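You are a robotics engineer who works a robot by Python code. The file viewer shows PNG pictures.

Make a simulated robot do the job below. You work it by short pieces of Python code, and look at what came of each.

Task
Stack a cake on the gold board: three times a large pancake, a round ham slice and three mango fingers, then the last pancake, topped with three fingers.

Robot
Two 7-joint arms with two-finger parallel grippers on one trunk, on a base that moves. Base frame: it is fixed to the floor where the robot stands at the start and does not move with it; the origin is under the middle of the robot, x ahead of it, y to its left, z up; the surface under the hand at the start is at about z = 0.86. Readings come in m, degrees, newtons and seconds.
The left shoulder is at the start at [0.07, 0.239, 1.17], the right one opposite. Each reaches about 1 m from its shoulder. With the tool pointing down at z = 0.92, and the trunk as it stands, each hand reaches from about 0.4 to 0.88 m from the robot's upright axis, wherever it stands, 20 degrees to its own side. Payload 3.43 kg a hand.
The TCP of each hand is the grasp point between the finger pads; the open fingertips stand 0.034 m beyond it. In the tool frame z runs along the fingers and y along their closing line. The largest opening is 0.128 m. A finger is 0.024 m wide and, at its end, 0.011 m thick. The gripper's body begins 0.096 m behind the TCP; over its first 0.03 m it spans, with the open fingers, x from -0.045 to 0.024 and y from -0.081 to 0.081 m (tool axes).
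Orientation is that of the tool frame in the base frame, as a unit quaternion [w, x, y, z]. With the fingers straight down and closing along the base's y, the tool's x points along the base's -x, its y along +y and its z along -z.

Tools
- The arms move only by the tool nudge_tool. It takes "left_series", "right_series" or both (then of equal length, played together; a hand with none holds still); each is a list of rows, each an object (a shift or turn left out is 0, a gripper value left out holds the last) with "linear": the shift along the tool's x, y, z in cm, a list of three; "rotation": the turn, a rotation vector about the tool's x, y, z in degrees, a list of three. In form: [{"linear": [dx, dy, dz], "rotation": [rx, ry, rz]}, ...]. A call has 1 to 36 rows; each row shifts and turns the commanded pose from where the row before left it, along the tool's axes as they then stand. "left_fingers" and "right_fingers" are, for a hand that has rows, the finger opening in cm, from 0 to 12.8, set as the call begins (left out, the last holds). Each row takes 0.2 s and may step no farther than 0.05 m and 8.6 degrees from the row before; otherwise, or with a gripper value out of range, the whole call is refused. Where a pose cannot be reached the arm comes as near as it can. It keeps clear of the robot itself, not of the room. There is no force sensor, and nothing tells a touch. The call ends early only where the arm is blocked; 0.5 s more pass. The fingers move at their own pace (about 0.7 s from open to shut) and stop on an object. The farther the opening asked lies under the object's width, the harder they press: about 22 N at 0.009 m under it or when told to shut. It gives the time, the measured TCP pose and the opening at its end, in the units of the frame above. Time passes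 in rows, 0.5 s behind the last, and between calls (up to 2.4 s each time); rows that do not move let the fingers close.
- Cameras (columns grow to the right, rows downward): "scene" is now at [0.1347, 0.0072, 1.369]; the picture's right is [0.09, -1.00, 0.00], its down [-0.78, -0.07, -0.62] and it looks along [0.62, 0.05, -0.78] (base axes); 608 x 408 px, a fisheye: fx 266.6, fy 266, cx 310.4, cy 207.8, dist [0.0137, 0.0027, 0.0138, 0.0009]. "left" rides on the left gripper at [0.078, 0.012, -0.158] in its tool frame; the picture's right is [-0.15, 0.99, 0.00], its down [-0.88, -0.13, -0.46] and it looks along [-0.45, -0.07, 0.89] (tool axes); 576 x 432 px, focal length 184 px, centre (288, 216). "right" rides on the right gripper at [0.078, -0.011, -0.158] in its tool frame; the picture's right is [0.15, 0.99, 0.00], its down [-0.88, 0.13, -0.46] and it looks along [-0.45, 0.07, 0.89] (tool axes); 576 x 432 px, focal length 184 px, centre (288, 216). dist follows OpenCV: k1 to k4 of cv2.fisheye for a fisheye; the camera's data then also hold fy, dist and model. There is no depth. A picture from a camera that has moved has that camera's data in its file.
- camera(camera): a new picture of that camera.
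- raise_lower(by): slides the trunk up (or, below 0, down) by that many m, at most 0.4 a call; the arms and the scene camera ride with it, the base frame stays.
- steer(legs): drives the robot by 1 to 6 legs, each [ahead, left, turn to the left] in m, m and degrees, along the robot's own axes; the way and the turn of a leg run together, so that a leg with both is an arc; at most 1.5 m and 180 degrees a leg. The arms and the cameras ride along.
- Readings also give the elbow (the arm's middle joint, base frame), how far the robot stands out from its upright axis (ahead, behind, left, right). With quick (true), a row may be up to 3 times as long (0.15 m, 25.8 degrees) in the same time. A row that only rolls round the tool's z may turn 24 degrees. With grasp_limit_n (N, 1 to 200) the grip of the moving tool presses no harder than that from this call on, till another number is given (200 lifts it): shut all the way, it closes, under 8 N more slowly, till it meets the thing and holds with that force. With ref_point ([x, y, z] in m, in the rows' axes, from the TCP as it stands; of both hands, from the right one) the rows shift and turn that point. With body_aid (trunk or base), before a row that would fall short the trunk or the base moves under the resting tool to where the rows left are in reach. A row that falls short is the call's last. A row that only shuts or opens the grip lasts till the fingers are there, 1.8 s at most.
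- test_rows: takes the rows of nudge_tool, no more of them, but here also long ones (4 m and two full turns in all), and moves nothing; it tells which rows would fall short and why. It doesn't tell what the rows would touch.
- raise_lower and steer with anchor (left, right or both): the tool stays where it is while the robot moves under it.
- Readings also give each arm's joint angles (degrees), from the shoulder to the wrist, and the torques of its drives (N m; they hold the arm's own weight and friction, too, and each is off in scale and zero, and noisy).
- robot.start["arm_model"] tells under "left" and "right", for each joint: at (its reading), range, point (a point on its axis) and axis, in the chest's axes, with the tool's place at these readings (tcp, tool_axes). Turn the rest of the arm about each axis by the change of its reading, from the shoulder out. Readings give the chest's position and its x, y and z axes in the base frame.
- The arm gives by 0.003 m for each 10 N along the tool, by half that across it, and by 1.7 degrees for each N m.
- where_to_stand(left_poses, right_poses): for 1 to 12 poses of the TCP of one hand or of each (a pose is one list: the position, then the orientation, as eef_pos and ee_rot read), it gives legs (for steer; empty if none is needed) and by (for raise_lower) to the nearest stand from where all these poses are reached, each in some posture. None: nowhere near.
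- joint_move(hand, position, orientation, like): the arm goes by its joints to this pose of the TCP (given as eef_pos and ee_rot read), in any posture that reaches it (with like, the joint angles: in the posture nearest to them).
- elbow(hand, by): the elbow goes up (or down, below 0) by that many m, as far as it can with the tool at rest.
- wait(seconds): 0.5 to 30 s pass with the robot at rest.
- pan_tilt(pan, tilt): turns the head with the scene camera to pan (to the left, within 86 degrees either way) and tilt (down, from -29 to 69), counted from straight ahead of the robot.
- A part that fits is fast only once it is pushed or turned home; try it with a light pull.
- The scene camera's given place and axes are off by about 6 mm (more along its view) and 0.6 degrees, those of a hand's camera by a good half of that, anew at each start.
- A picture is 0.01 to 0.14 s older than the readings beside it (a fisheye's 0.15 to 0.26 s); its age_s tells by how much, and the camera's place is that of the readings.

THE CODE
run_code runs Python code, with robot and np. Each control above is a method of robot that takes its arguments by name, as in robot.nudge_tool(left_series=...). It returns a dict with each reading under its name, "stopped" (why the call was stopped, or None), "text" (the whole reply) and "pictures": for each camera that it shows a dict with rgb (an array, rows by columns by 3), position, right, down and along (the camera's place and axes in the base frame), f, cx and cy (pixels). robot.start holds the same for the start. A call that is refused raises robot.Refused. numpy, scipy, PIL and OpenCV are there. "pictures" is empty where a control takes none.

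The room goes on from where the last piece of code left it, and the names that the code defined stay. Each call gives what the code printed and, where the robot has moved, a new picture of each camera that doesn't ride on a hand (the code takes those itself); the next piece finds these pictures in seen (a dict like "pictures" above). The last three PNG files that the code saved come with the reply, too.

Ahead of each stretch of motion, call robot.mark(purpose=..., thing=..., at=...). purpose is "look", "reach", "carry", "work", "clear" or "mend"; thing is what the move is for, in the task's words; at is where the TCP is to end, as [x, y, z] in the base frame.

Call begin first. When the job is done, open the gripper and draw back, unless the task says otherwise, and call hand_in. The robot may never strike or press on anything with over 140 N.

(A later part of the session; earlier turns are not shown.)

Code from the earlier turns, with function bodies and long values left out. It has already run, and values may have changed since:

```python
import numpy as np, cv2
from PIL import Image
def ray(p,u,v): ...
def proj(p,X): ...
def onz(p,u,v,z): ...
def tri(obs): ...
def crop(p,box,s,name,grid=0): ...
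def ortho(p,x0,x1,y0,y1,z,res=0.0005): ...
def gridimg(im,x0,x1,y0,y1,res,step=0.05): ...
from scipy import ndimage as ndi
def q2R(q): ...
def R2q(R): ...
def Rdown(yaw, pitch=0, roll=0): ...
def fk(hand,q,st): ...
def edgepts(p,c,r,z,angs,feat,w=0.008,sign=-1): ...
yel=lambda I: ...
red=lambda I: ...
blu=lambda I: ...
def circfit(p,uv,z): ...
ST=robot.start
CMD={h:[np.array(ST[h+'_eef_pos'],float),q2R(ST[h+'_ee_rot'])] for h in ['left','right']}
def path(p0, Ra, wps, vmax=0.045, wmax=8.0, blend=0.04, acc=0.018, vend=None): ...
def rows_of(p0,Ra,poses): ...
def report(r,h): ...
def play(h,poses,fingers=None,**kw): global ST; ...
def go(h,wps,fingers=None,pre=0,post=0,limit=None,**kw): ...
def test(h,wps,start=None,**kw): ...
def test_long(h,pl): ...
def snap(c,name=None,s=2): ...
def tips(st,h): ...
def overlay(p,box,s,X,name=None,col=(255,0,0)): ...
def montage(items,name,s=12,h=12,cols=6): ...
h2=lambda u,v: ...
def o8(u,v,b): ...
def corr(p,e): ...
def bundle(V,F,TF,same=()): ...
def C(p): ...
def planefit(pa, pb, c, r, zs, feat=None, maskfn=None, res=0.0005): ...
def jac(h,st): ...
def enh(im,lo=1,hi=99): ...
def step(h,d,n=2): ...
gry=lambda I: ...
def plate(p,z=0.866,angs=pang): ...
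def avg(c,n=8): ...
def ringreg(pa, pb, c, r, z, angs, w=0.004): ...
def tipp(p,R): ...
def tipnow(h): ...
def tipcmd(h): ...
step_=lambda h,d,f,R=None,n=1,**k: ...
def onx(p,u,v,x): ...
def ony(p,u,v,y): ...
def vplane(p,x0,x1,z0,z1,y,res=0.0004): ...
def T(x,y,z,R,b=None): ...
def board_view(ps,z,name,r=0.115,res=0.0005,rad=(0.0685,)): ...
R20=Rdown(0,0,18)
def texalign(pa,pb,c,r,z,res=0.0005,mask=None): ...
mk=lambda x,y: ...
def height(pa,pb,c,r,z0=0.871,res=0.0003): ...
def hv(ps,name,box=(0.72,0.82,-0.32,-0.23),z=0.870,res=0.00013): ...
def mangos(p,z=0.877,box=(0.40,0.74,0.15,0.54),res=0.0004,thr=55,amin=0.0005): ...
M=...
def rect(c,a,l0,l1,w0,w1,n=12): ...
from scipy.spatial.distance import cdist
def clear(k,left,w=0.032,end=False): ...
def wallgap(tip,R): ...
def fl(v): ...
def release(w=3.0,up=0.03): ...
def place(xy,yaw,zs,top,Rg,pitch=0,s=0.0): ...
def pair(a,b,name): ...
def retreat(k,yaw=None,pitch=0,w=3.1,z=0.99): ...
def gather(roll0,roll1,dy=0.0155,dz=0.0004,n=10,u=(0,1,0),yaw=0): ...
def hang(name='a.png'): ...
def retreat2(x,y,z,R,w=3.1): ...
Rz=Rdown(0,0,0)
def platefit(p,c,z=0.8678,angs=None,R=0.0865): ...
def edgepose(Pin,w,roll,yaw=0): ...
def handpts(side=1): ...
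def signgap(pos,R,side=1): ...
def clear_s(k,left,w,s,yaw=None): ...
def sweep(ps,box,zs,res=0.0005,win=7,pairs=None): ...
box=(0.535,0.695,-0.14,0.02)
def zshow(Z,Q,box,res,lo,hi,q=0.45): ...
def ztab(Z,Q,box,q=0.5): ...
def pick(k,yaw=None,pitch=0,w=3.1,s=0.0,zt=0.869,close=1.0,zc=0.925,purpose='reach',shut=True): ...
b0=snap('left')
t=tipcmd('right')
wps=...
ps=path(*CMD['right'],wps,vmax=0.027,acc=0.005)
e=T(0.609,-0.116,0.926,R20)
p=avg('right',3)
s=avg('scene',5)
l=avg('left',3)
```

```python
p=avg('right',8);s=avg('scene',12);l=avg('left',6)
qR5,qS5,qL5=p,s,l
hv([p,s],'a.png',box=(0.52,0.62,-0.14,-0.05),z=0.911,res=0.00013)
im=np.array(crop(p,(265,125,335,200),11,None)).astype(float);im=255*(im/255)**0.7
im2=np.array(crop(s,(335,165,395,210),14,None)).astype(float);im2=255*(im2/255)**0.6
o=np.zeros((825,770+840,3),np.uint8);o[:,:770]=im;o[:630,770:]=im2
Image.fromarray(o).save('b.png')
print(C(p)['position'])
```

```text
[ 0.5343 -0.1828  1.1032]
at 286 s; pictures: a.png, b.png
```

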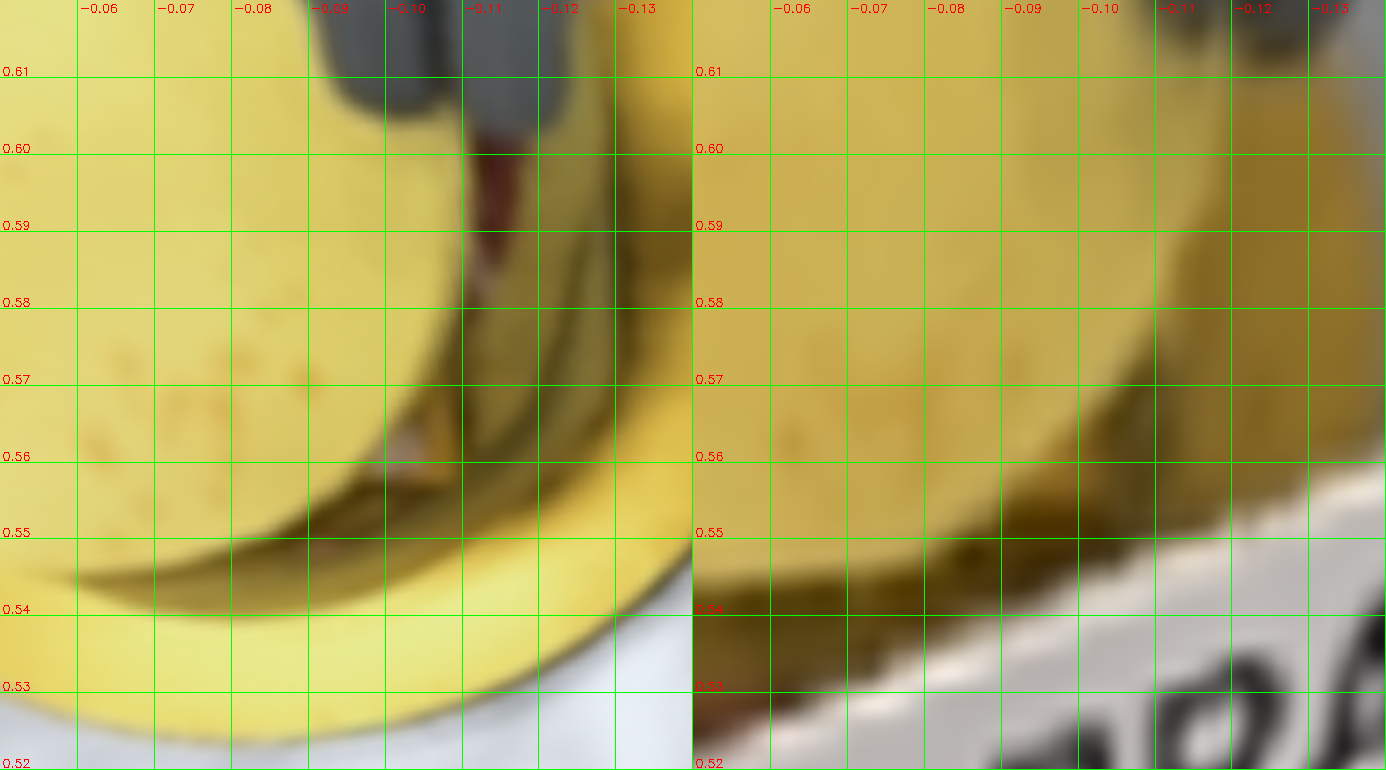

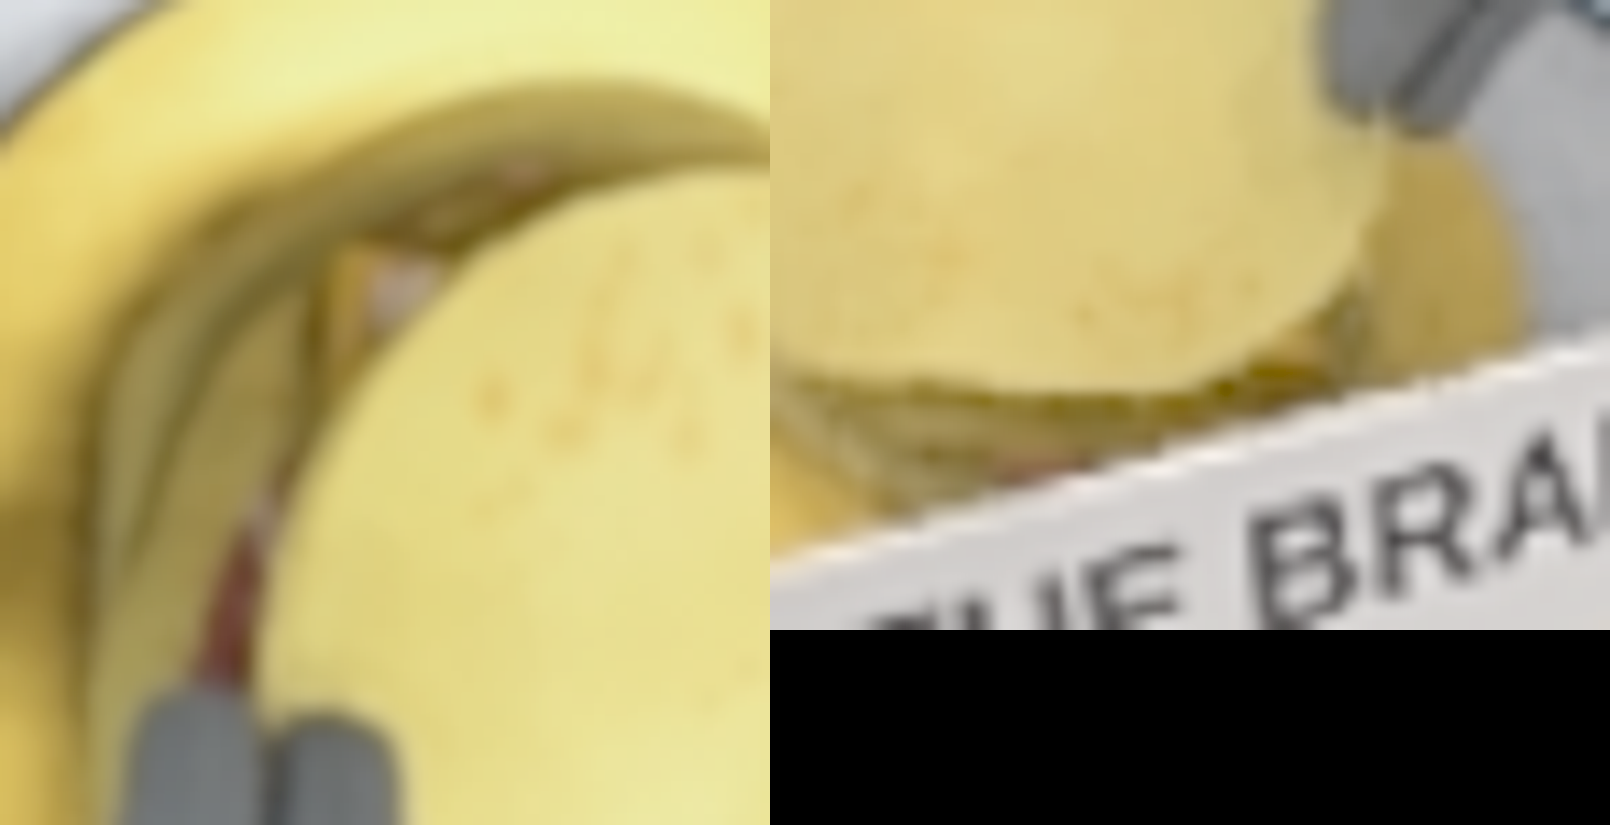

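```python
e=T(0.609,-0.15,0.968,Rdown(0,0,14))
robot.mark(purpose='clear',thing='last pancake',at=fl(e[0]))
go('right',[T(0.609,-0.121,0.944,R20,0.01),e],fingers=2.8,pre=1,limit=200,vmax=0.02,acc=0.005)
qR6=avg('right',8);qS6=avg('scene',12);qL6=avg('left',8)
board_view([qR6,qS6,qL6],0.914,'b.png',rad=(0.06,0.0685))
def enh(p,box,s,g=0.8):
    im=np.array(crop(p,box,s,None)).astype(float);return (255*(im/255)**g).astype(np.uint8)
Image.fromarray(np.hstack([enh(qS6,(312,145,397,215),8),enh(qR6,(260,110,400,250),4)])).save('a.png')
Image.fromarray(enh(qL6,(10,100,170,240),6)).save('c.png')
```

```text
right t 288.3 stop None pos [ 0.6082 -0.1587  0.9999] err mm [-0.8 -0.5 -1.1] rot err [-0.11  0.01 -0.11] grip 0.0281
   q [92.5, 40.7, -84.6, 101.9, -80.2, 84.1, -118.4] tau [27.66, -1.81, 6.41, 2.95, 0.34, -0.29, 0.19] elbow [0.4167, -0.4949, 1.1898] chest [0.0059, 0.0007, 1.172]
at 288 s; pictures: scene, b.png, a.png, c.png
```

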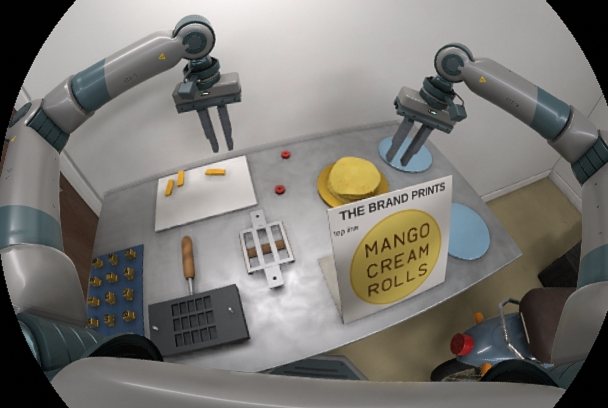

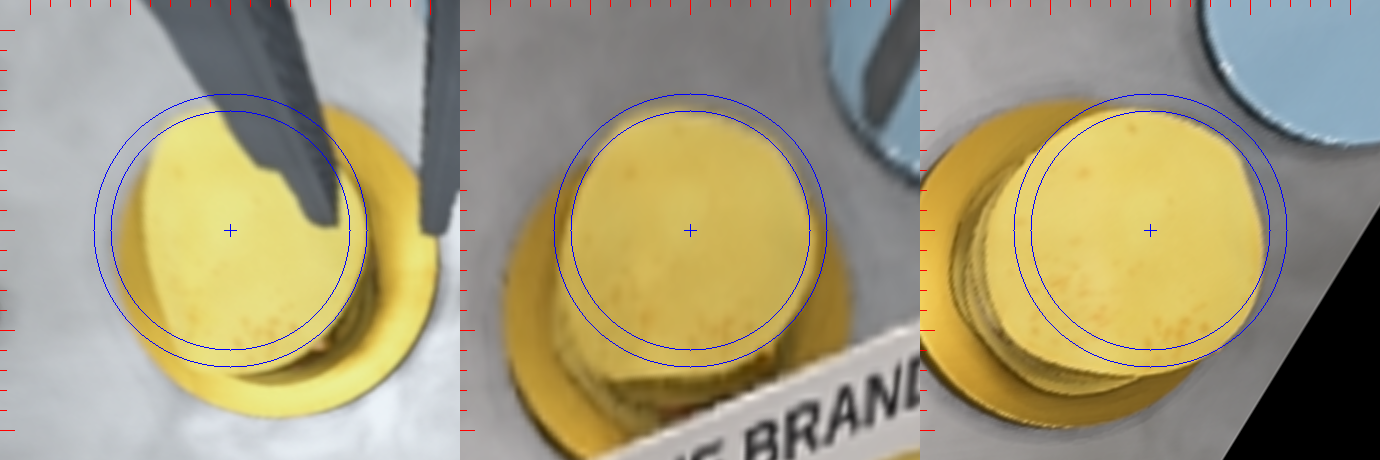

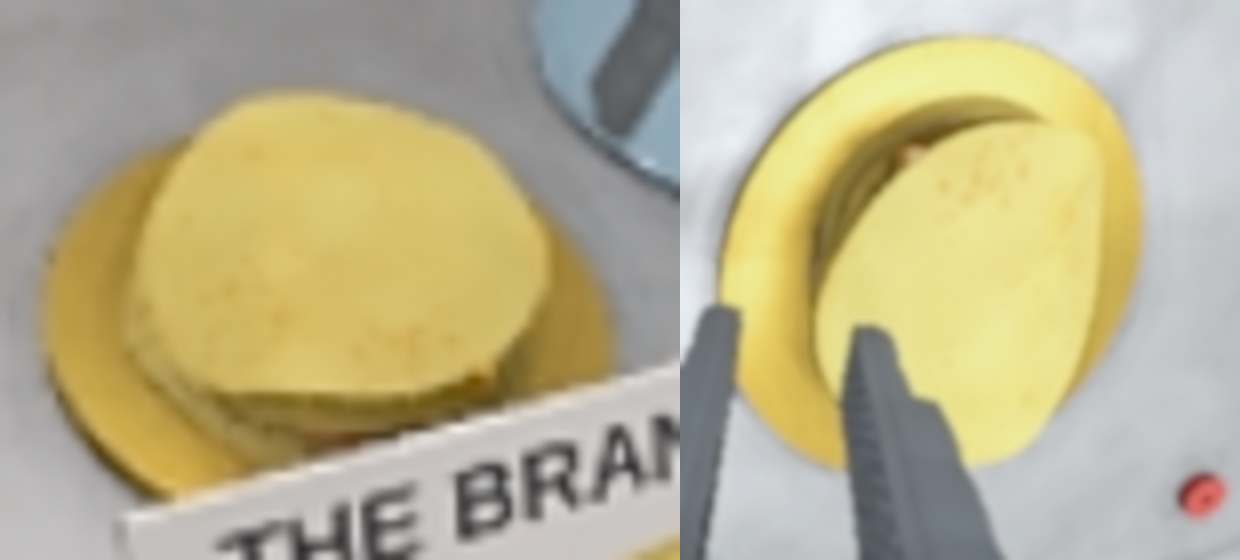

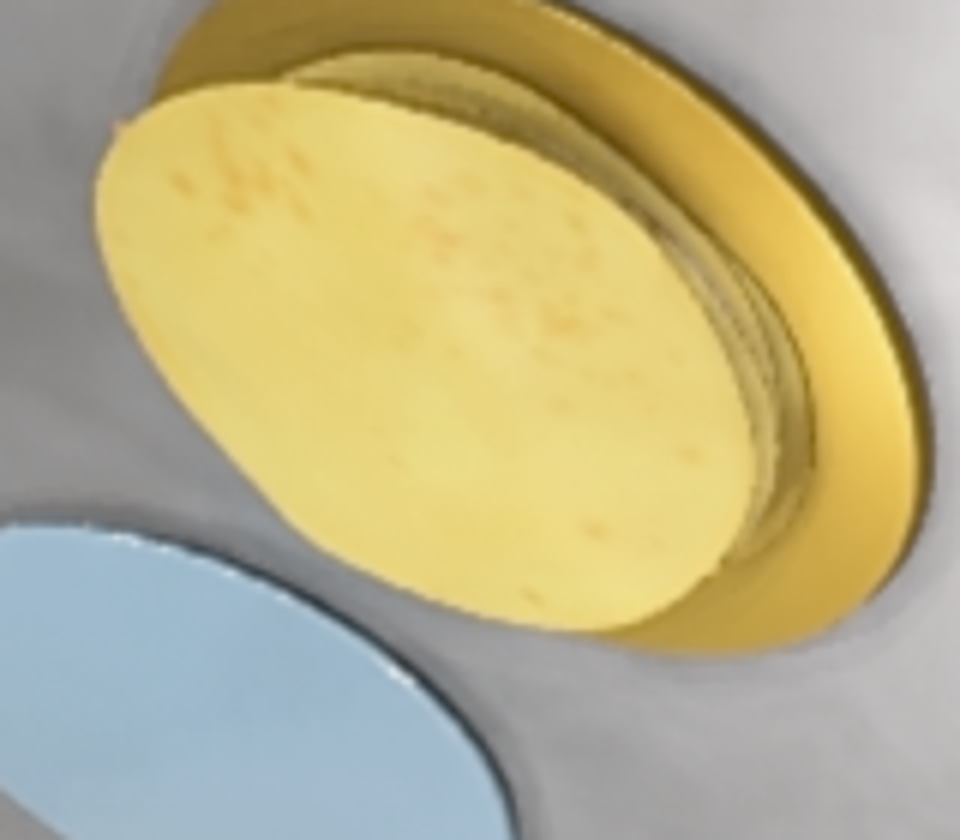

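```python
def avgf(c,n):
    ps=[robot.camera(camera=c)['pictures'][c] for _ in range(n)]
    p=dict(ps[-1]);p['rgb']=np.mean([q['rgb'] for q in ps],0).astype(np.float32);p['cam']=c;p['st']={k:v for k,v in ST.items() if k not in('pictures','text')}
    return p
fR1=avgf('right',24);fL1=avgf('left',24)
e=T(0.60,-0.31,1.0,Rdown(0,0,6))
robot.mark(purpose='clear',thing='last pancake',at=fl(e[0]))
go('right',[e],fingers=5.0,vmax=0.04,acc=0.012)
fR2=avgf('right',24);fS=avgf('scene',24)
def tex(p,box,z,res):
    im=ortho(C(p),*box,z,res);g=np.log(im[...,1]+5)-np.log(im[...,0]+5)
    return g,im
ims=[]
for p in (fL1,fR1,fR2,fS):
    g,im=tex(p,box,0.914,0.00045);h=ndi.gaussian_filter(g,1.5)-ndi.gaussian_filter(g,12)
    ims.append(gridimg(np.repeat(np.clip(128+h*4500,0,255).astype(np.uint8)[...,None],3,2),*box,0.00045,0.04))
ims2=[]
for p in (fL1,fR1,fR2,fS):
    g,im=tex(p,box,0.914,0.00045);v=im[...,0];m=np.median(v[120:240,120:240])
    ims2.append(gridimg(np.repeat(np.clip(128+(v-m)*8,0,255).astype(np.uint8)[...,None],3,2),*box,0.00045,0.04))
Image.fromarray(np.vstack([np.hstack(ims),np.hstack(ims2)])).save('a.png')
print([C(p)['position'] for p in (fL1,fR1,fR2,fS)])
```

```text
right t 290.3 stop None pos [ 0.5993 -0.3151  1.0307] err mm [-0.7 -1.5 -3.1] rot err [ 0.31 -0.22 -0.13] grip 0.0499
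   q [96.7, 53.6, -84.7, 100.9, -80.1, 94.8, -131.5] tau [25.78, -2.08, 6.7, 1.4, 0.3, -0.14, -0.04] elbow [0.3464, -0.5644, 1.2095] chest [0.0057, 0.0006, 1.1729]
code126:11: RuntimeWarning: invalid value encountered in log
  im=ortho(C(p),*box,z,res);g=np.log(im[...,1]+5)-np.log(im[...,0]+5)
code126:16: RuntimeWarning: invalid value encountered in cast
  ims.append(gridimg(np.repeat(np.clip(128+h*4500,0,255).astype(np.uint8)[...,None],3,2),*box,0.00045,0.04))
[array([0.5002, 0.2411, 1.1906]), array([ 0.5334, -0.2074,  1.1479]), array([ 0.5251, -0.3423,  1.1846]), array([0.1301, 0.0073, 1.3764])]
at 290 s; pictures: scene, a.png
```

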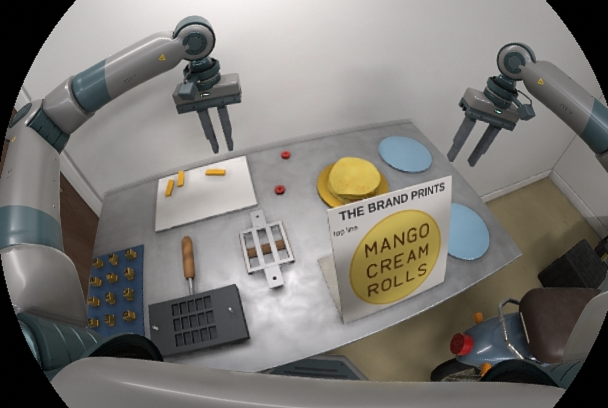

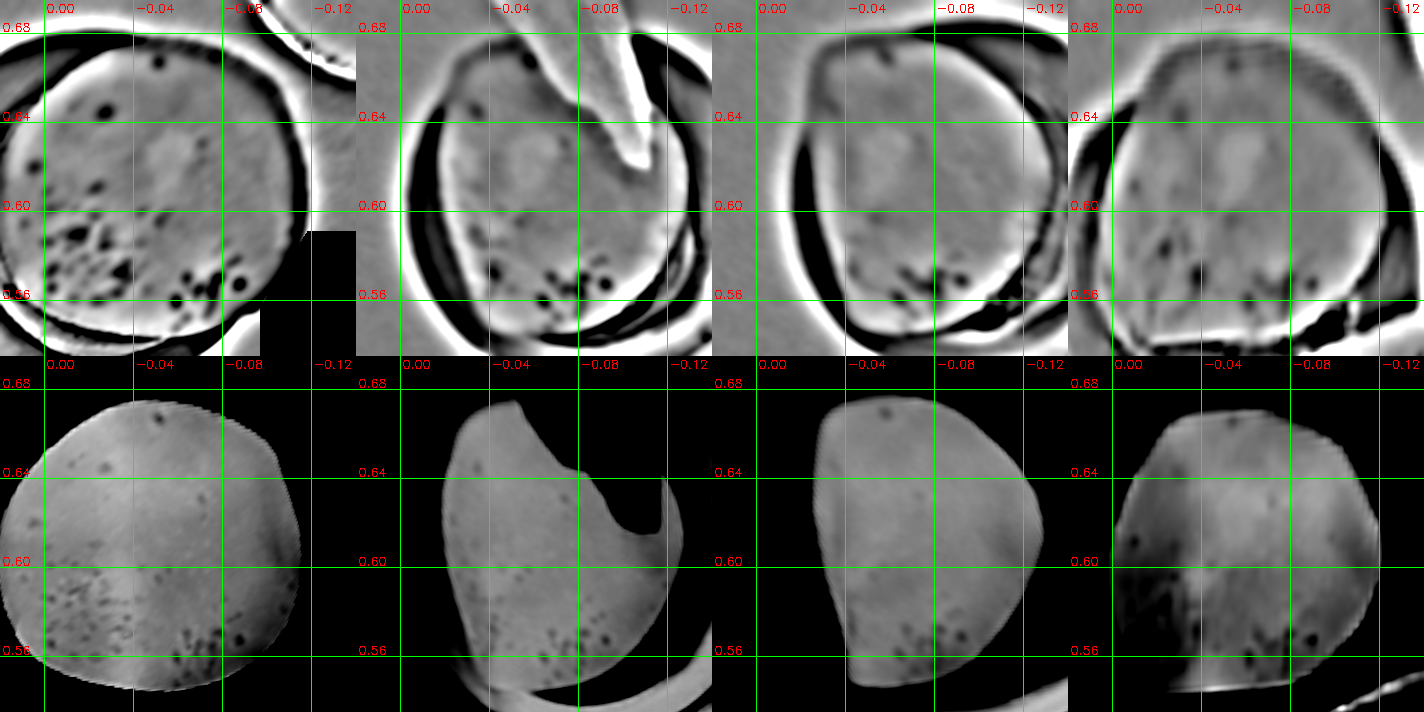

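```python
def pmask(p,seedxy=(0.605,-0.06),z=0.914,tol=0.86):
    im=p['rgb'].astype(np.float32);uv=proj(C(p),np.array([[*seedxy,z]]))[0].round().astype(int)
    ref=im[uv[1]-2:uv[1]+3,uv[0]-2:uv[0]+3].reshape(-1,3).mean(0)
    m=(im[...,1]>ref[1]*tol)&(np.abs(im[...,2]/(im[...,1]+1)-ref[2]/ref[1])<0.13)
    m=ndi.binary_opening(m,iterations=1);lab,n=ndi.label(m);m=ndi.binary_fill_holes(lab==lab[uv[1],uv[0]])
    return ndi.binary_erosion(m,iterations=3)
def feat(p,box,z,res,m):
    q=dict(p);im=np.maximum(p['rgb'].astype(np.float32),0)
    g=np.log(im[...,1]+5)-np.log(im[...,0]+5)
    q['rgb']=np.dstack([g,m.astype(np.float32),g]).astype(np.float32)
    o=ortho(C(q),*box,z,res);g=o[...,0];mm=(o[...,1]>0.9).astype(np.float32)
    N=lambda s:ndi.gaussian_filter(g*mm,s)/(ndi.gaussian_filter(mm,s)+1e-6)
    return (N(2.2)-N(10))*mm,mm
def sweep2(pa,pb,box,zs,res=0.0005,win=12):
    ma,mb=pmask(pa),pmask(pb);cs=[]
    for z in zs:
        fa,a=feat(pa,box,z,res,ma);fb,b=feat(pb,box,z,res,mb);m=a*b
        G=lambda I:ndi.gaussian_filter(I*m,win)
        cs.append(np.where(m>0,G(fa*fb)/np.sqrt(G(fa*fa)*G(fb*fb)+1e-20),-1))
    cs=np.array(cs);return np.array(zs)[cs.argmax(0)],cs.max(0)
zs=np.arange(0.898,0.9201,0.0004)
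Za,Qa=sweep2(fL1,fR1,box,zs);ztab(Za,Qa,box,0.5)
Zb,Qb=sweep2(fL1,fR2,box,zs);ztab(Zb,Qb,box,0.5)
Image.fromarray(np.hstack([zshow(Za,Qa,box,0.0005,0.904,0.918,0.5),zshow(Zb,Qb,box,0.0005,0.904,0.918,0.5)])).save('a.png')
```

```text
y:      10     0   -10   -20   -30   -40   -50   -60   -70   -80   -90  -100  -110  -120  -130
0.68    .     .     .     .     .     .     .     .     .     .     .     .     .     .     . 
0.67    .     .     .     .     .  107.6    .     .     .     .     .     .     .     .     . 
0.66    .     .     .  101.6 110.0 110.0 110.4    .     .     .     .     .     .     .     . 
0.65    .     .     .     .  110.0 110.0 110.8 112.4    .     .     .     .     .     .     . 
0.64    .     .     .  107.6 109.6 110.0 112.0 112.4 112.4    .     .     .     .     .     . 
0.63    .     .     .   98.0 110.0 112.4 113.2 112.4 112.0 112.0    .     .     .     .     . 
0.62    .     .     .     .     .  112.8 113.2 112.0 111.6 111.6    .     .     .     .     . 
0.61    .     .     .     .  106.4 113.2 113.2 112.4 111.6 112.0 112.0    .  110.4    .     . 
0.60    .     .     .  103.2    .  111.6 112.8 112.4 112.0 111.6 112.4    .  109.6    .     . 
0.59    .     .     .     .  102.8 110.4 112.4 112.4 112.0 111.6 111.6 110.4 109.6    .     . 
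0.58    .     .     .     .  109.6 110.0 110.8 111.6 111.6 111.6 111.6 111.2 110.4    .     . 
0.57    .     .     .     .  109.2 110.0 110.8 111.2 111.2 111.2 111.2 111.2    .     .     . 
0.56    .     .     .     .     .  109.6 110.8 110.8 110.8 110.8 110.8    .     .     .     . 
0.55    .     .     .     .     .     .  110.8 110.4 110.4    .     .     .     .     .     . 
0.54    .     .     .     .     .     .     .     .     .     .     .     .     .     .     . 
y:      10     0   -10   -20   -30   -40   -50   -60   -70   -80   -90  -100  -110  -120  -130
0.68    .     .     .     .     .     .     .     .     .     .     .     .     .     .     . 
0.67    .     .     .     .     .  102.8 110.0 108.8    .     .     .     .     .     .     . 
0.66    .     .     .     .  109.2 110.8 110.4 110.4 111.2 112.0 110.4    .     .     .     . 
0.65    .     .     .     .  110.4 110.4 111.6 112.8 112.0 112.4 113.2 107.2    .     .     . 
0.64    .     .     .     .  110.0 118.4 114.8 113.2 112.8 112.8 112.8 108.4 108.8    .     . 
0.63    .     .     .     .     .  114.0 114.0 113.2 112.8 112.8 112.8 109.2 108.0    .     . 
0.62    .     .     .     .  112.4 113.6 113.6 112.8 112.8 112.4 111.6    .  107.6    .     . 
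0.61    .     .     .     .     .  114.0 114.4 113.2 112.4 112.4 112.0    .  108.4    .     . 
0.60    .     .     .     .     .     .  114.0 113.6 112.8 112.4 112.8    .  109.2    .     . 
0.59    .     .     .     .     .     .  113.6 113.2 112.4 112.4 112.4    .  110.4    .     . 
0.58    .     .     .     .     .  110.4 110.4 112.4 112.4 112.4 112.0 112.0    .     .     . 
0.57    .     .     .     .     .  109.6 110.8 111.6 112.0 112.0 112.0    .     .     .     . 
0.56    .     .     .     .     .  108.4 111.6 111.2 111.2 111.2    .     .     .     .     . 
0.55    .     .     .     .     .     .  110.4    .     .     .     .     .     .     .     . 
0.54    .     .     .     .     .     .     .     .     .     .     .     .     .     .     .
at 290 s; pictures: a.png
```

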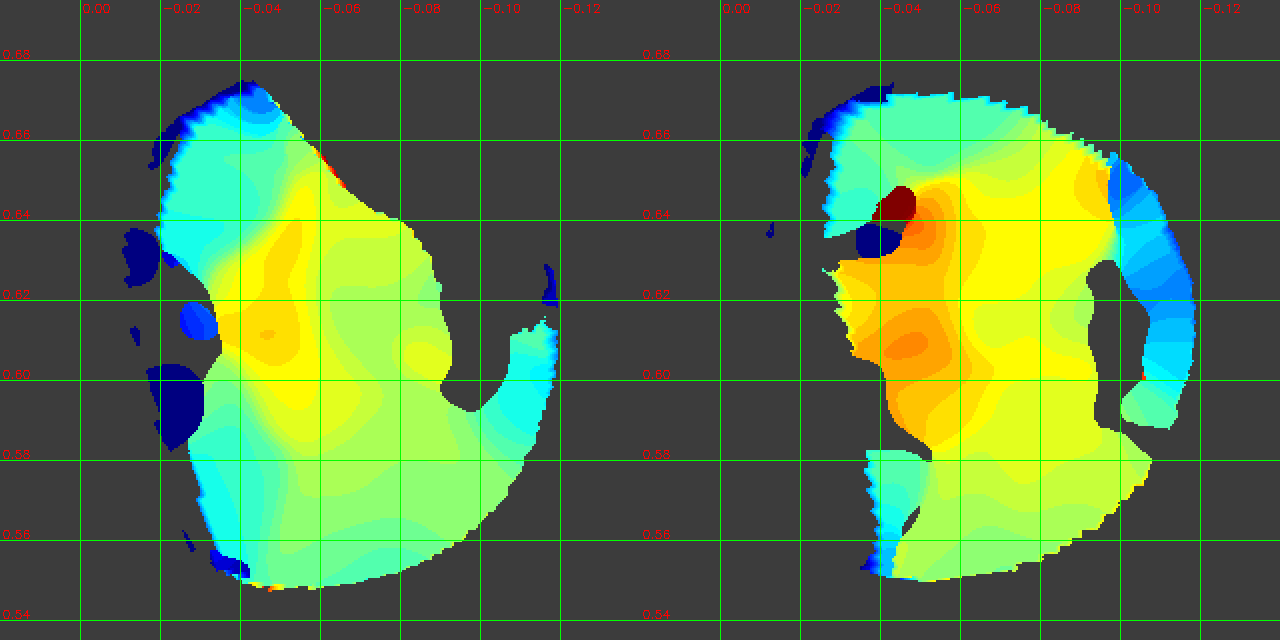

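```python
print(np.round(mangos(qL6),4))
M[9]=(0.604,0.4285,22.3);M[10]=(0.568,0.4505,14.0)
for k in (9,10):
    print(k,[(s,clear_s(k,[4,9,10],0.027,s)[1]) for s in (-0.014,-0.011,-0.008,-0.005,0,0.005,0.008,0.011,0.014)])
for k,yaw,s in ((9,22.3,0),(9,22.3,0.01),(10,14,-0.01),(4,1,0)):
    for pitch in (0,6,10,14,18):
        R=Rdown(yaw,pitch);u=np.array([np.cos(np.radians(yaw)),np.sin(np.radians(yaw)),0])
        g=np.array([*M[k][:2],0.869+0.012*np.sin(np.radians(pitch))])+u*s
        print(k,s,pitch,wallgap(g,R),end=' | ')
    print()
bx=(0.52,0.68,0.28,0.50)
Image.fromarray(np.hstack([gridimg(ortho(C(p),*bx,0.877,0.0003),*bx,0.0003,0.02) for p in (qL6,b0)])).save('a.png')
```

```text
[[ 0.632   0.3293 87.4999  0.0512  0.0189]
 [ 0.6043  0.4271 21.8511  0.0606  0.0199]
 [ 0.568   0.4492 13.9865  0.0591  0.0205]]
9 [(-0.014, 0.2), (-0.011, 0.1), (-0.008, 0.0), (-0.005, 0.1), (0, 0.2), (0.005, 0.3), (0.008, 0.1), (0.011, 0.0), (0.014, 0.1)]
10 [(-0.014, 1.4), (-0.011, 0.8), (-0.008, 0.3), (-0.005, 0.3), (0, 0.2), (0.005, 0.1), (0.008, 0.2), (0.011, 0.2), (0.014, 0.2)]
9 0 0 -7 | 9 0 6 16 | 9 0 10 26 | 9 0 14 35 | 9 0 18 39 | 
9 0.01 0 -17 | 9 0.01 6 6 | 9 0.01 10 16 | 9 0.01 14 25 | 9 0.01 18 29 | 
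10 -0.01 0 25 | 10 -0.01 6 40 | 10 -0.01 10 49 | 10 -0.01 14 59 | 10 -0.01 18 68 | 
4 0 0 -8 | 4 0 6 5 | 4 0 10 14 | 4 0 14 23 | 4 0 18 32 |
at 290 s; pictures: a.png
```

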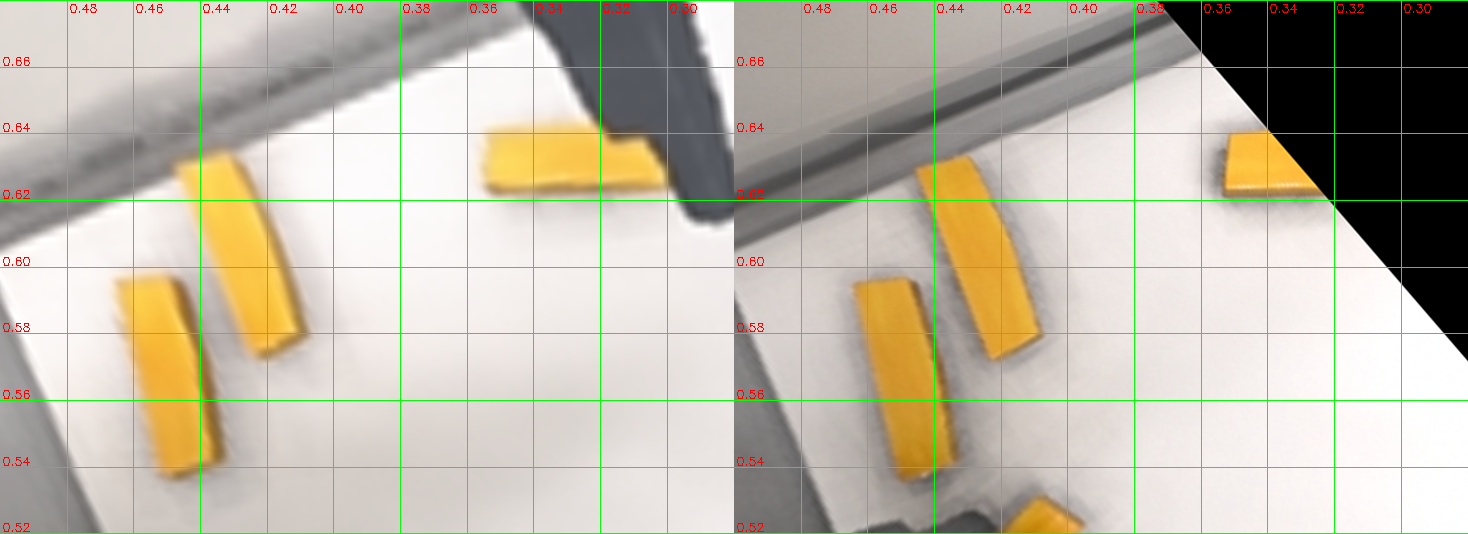

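```python
M[10]=(0.568-0.0003,0.4503+0.0012,14.0)
a,top,Rg=pick(10,pitch=3,w=2.7,s=-0.015,zc=0.935)
b0=snap('left')
print(ST['left_grip_width'])
mm=mangos(b0);print(np.round(mm,4),tipnow('left'))
pair(a,b0,'a.png')
```

```text
left t 293.4 stop None pos [0.5501 0.4473 0.9048] err mm [-1.3 -0.1  1.2] rot err [ 0.02 -0.35  0.02] grip 0.0266
   q [86.9, 69.4, -90.2, 108.0, -94.7, 85.3, -127.0] tau [19.06, -0.38, 8.97, 0.36, -0.2, -0.02, -0.06] elbow [0.251, 0.6298, 1.1564] chest [0.0044, -0.0001, 1.1689]
left t 294.3 stop None pos [0.5501 0.4476 0.9048] err mm [-1.3  0.2  1.2] rot err [-0.02 -0.01  0.14] grip 0.018
   q [86.8, 69.4, -90.2, 107.9, -94.6, 85.4, -127.2] tau [18.39, 0.29, 8.34, 0.69, -0.09, 0.03, -0.25] elbow [0.251, 0.6298, 1.1564] chest [0.0043, -0.0001, 1.1689]
0.018
[[ 0.6322  0.3261 92.2952  0.0591  0.0219]
 [ 0.5682  0.4532 14.5716  0.06    0.016 ]] [0.5518 0.448  0.8708]
at 294 s; pictures: scene, a.png
```

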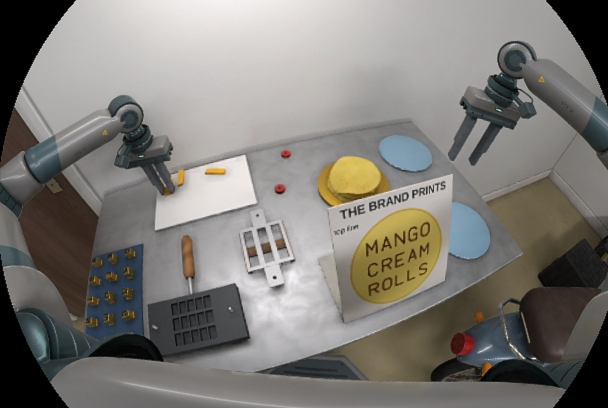

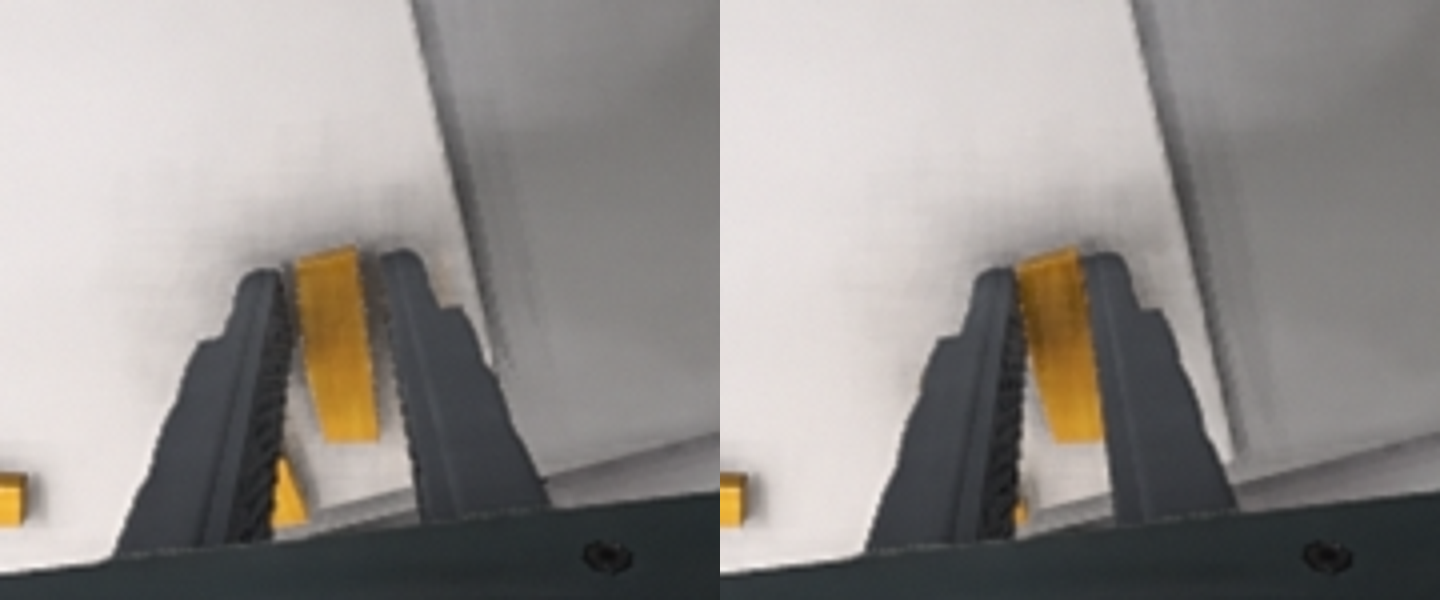

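```python
b=place((0.6385,-0.069),90,0.9145,top+[0,0,0.015],Rg,pitch=3,s=-0.0165)
r_=avg('right',2);s_=avg('scene',2)
pair(b0,b,'a.png');board_view([b,s_,r_],0.922,'b.png',rad=(0.06,))
```

```text
left t 299.6 stop None pos [ 0.6383 -0.0873  0.9503] err mm [-0.2 -0.   1.2] rot err [-0.16 -0.24 -0.01] grip 0.018
   q [92.5, 0.9, -90.6, 73.2, -88.8, 92.7, -17.7] tau [31.85, 0.62, 8.25, -1.09, -0.1, 0.12, -0.06] elbow [0.4992, 0.2124, 1.1871] chest [0.0048, -0.0016, 1.1696]
tip [ 0.6384 -0.0856  0.9163]
at 300 s; pictures: scene, a.png, b.png
```

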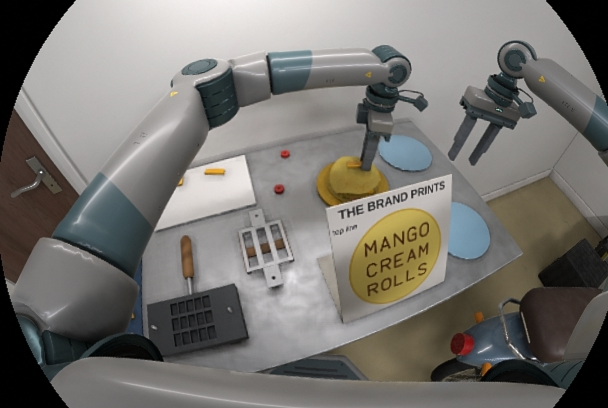

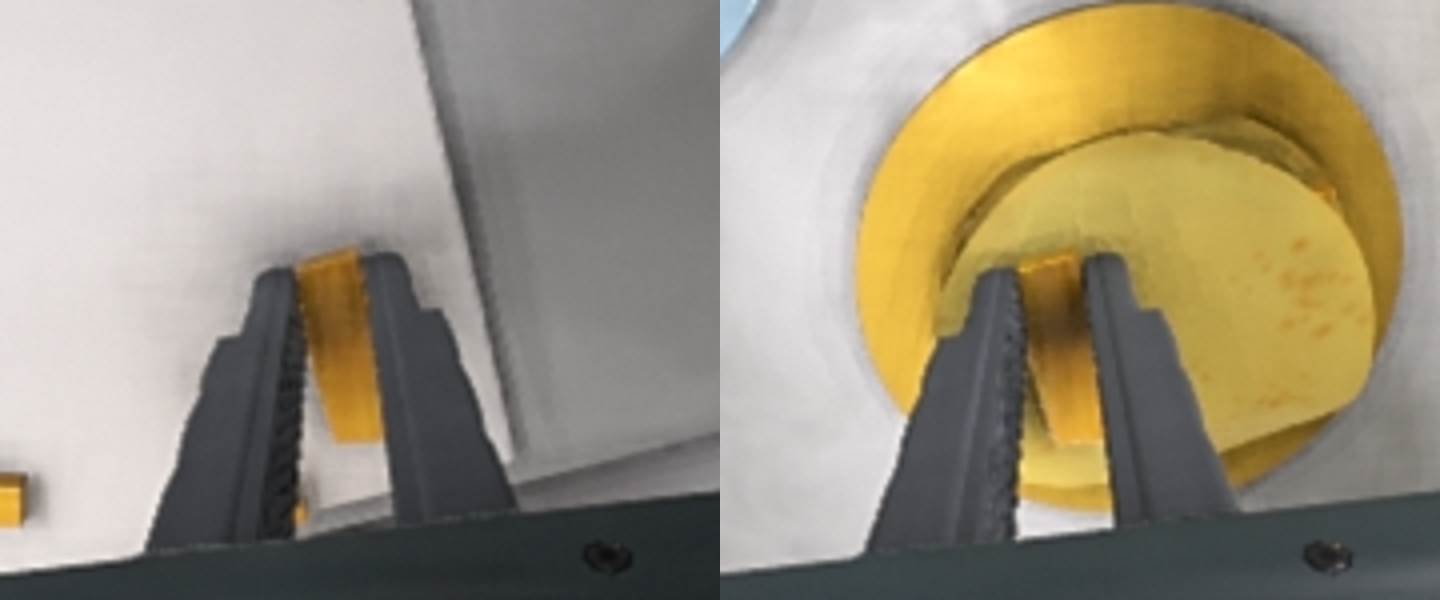

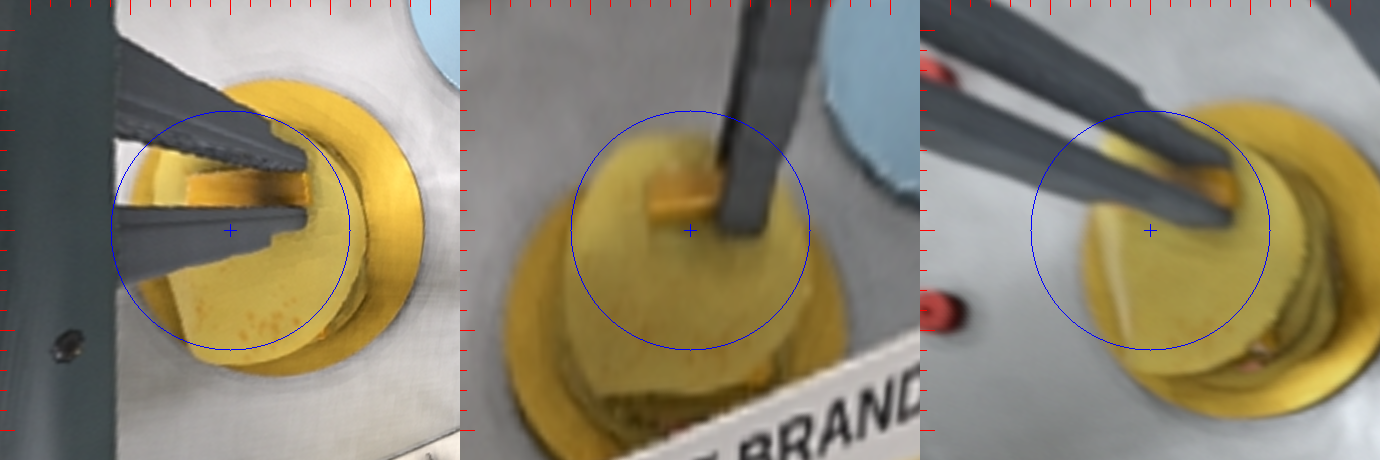

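```python
release(3.0)
c3=avg('left',3);r_=avg('right',3);s_=avg('scene',4)
board_view([c3,s_,r_],0.922,'b.png',rad=(0.06,))
print(np.round(mangos(s_),4))
bx=(0.52,0.68,0.28,0.50)
Image.fromarray(gridimg(ortho(C(s_),*bx,0.877,0.0004),*bx,0.0004,0.02)).save('a.png')
```

```text
left t 301.4 stop None pos [ 0.6383 -0.0883  0.9801] err mm [-0.2  0.5  1.1] rot err [-0.   -0.24 -0.01] grip 0.0298
   q [94.7, 0.6, -89.3, 72.6, -87.0, 94.7, -17.9] tau [33.79, -0.43, 9.42, -0.34, 0.08, -0.03, -0.11] elbow [0.4954, 0.2097, 1.207] chest [0.0048, -0.0017, 1.1696]
[[ 0.6312  0.3247 89.5209  0.0593  0.0244]
 [ 0.6     0.4264 19.2461  0.0569  0.0194]]
at 301 s; pictures: scene, b.png, a.png
```

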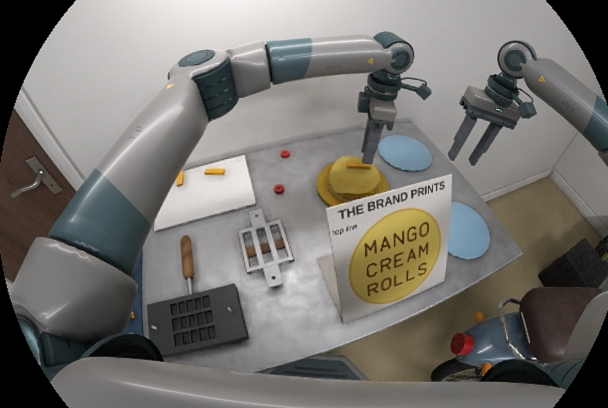

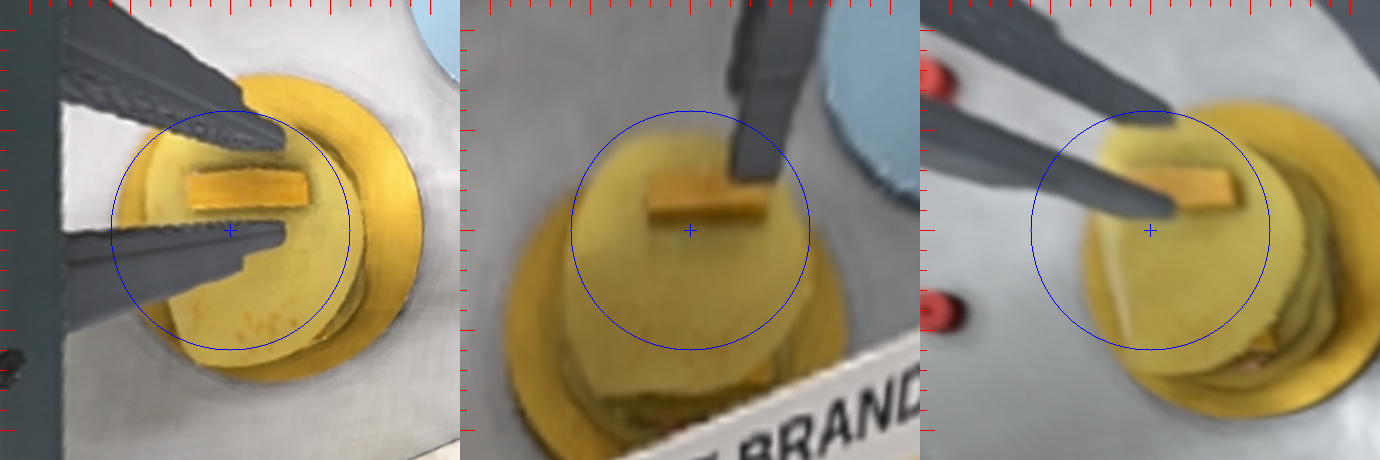

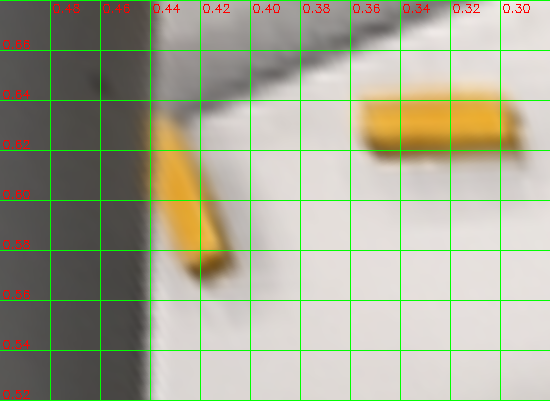

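```python
R=Rdown(22.3,10);g=np.array([0.604,0.4285,0.871]);ax=R.apply([0,0,1]);tp=g-ax*(0.945-g[2])/-ax[2]
ps=path(*CMD['left'],[(tipp(tp,R),R,0.035),(tipp(g,R),R)],vend=0.004)
wg=[wallgap(p+Rr.apply([0,0,0.034]),Rr) for p,Rr in ps];print(wg);assert min(wg)>=20
a,top,Rg=pick(9,pitch=10,w=3.1,zc=0.945)
b0=snap('left')
print(ST['left_grip_width'])
mm=mangos(b0);print(np.round(mm,4),tipnow('left'))
pair(a,b0,'a.png')
```

```text
[132, 122, 110, 99, 90, 81, 73, 65, 59, 53, 47, 45, 36, 31, 28, 26, 26]
left t 305.6 stop None pos [0.597  0.4277 0.9056] err mm [-1.5  1.4  1. ] rot err [-0.23  0.01  0.14] grip 0.031
   q [88.7, 64.6, -93.2, 106.4, -100.9, 81.2, -114.7] tau [21.0, -0.5, 9.01, 0.93, -0.34, 0.08, -0.17] elbow [0.2841, 0.6139, 1.1675] chest [0.0045, 0.0006, 1.1713]
left t 306.7 stop None pos [0.5966 0.4255 0.9066] err mm [-1.9 -0.8  2. ] rot err [0.11 0.08 0.06] grip 0.0183
   q [88.7, 64.3, -93.2, 106.4, -101.0, 81.5, -114.5] tau [20.33, -0.02, 8.91, 0.59, -0.26, 0.04, -0.15] elbow [0.2861, 0.6098, 1.1639] chest [0.0045, 0.0006, 1.1713]
0.0183
[[ 0.6338  0.3254 92.0041  0.0594  0.0213]
 [ 0.6047  0.429  22.5718  0.062   0.0161]] [0.602  0.4278 0.8731]
at 307 s; pictures: scene, a.png
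```

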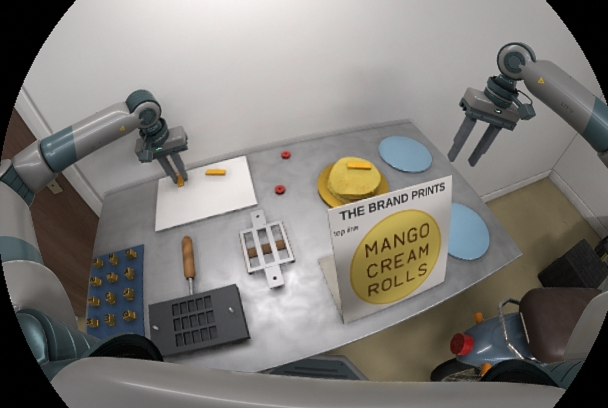

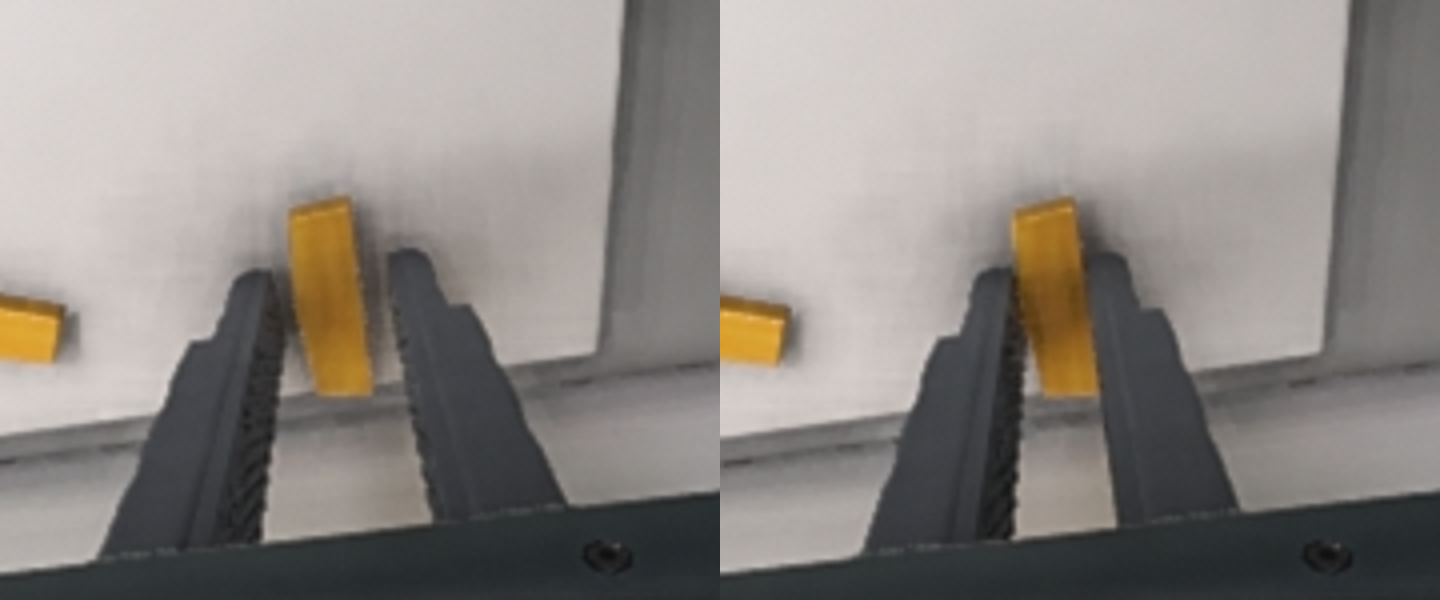

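```python
R=Rdown(90,10);q=(0.5835,-0.069)
PR=CMD['right'][1].apply(handpts(-1))+CMD['right'][0]
for z in (0.917,0.967):
    pos=tipp((*q,z),R);print(signgap(pos,R),round(cdist(R.apply(handpts(1))+pos,PR).min()*1000))
b=place(q,90,0.9145,top+[0,0,0.01],Rg,pitch=10,s=-0.001)
r_=avg('right',2);s_=avg('scene',2)
pair(b0,b,'a.png');board_view([b,s_,r_],0.922,'b.png',rad=(0.06,))
```

```text
54 23
68 26
left t 311.4 stop None pos [ 0.5836 -0.0768  0.9502] err mm [ 0.1 -0.9  0.1] rot err [ 0.06 -0.32 -0.11] grip 0.0181
   q [93.8, 0.8, -92.8, 83.0, -87.8, 97.4, -8.1] tau [30.24, 0.07, 8.19, 0.02, 0.04, 0.27, -0.1] elbow [0.4959, 0.2126, 1.1946] chest [0.0059, -0.0016, 1.1681]
tip [ 0.5838 -0.0709  0.9167]
at 312 s; pictures: scene, a.png, b.png
```

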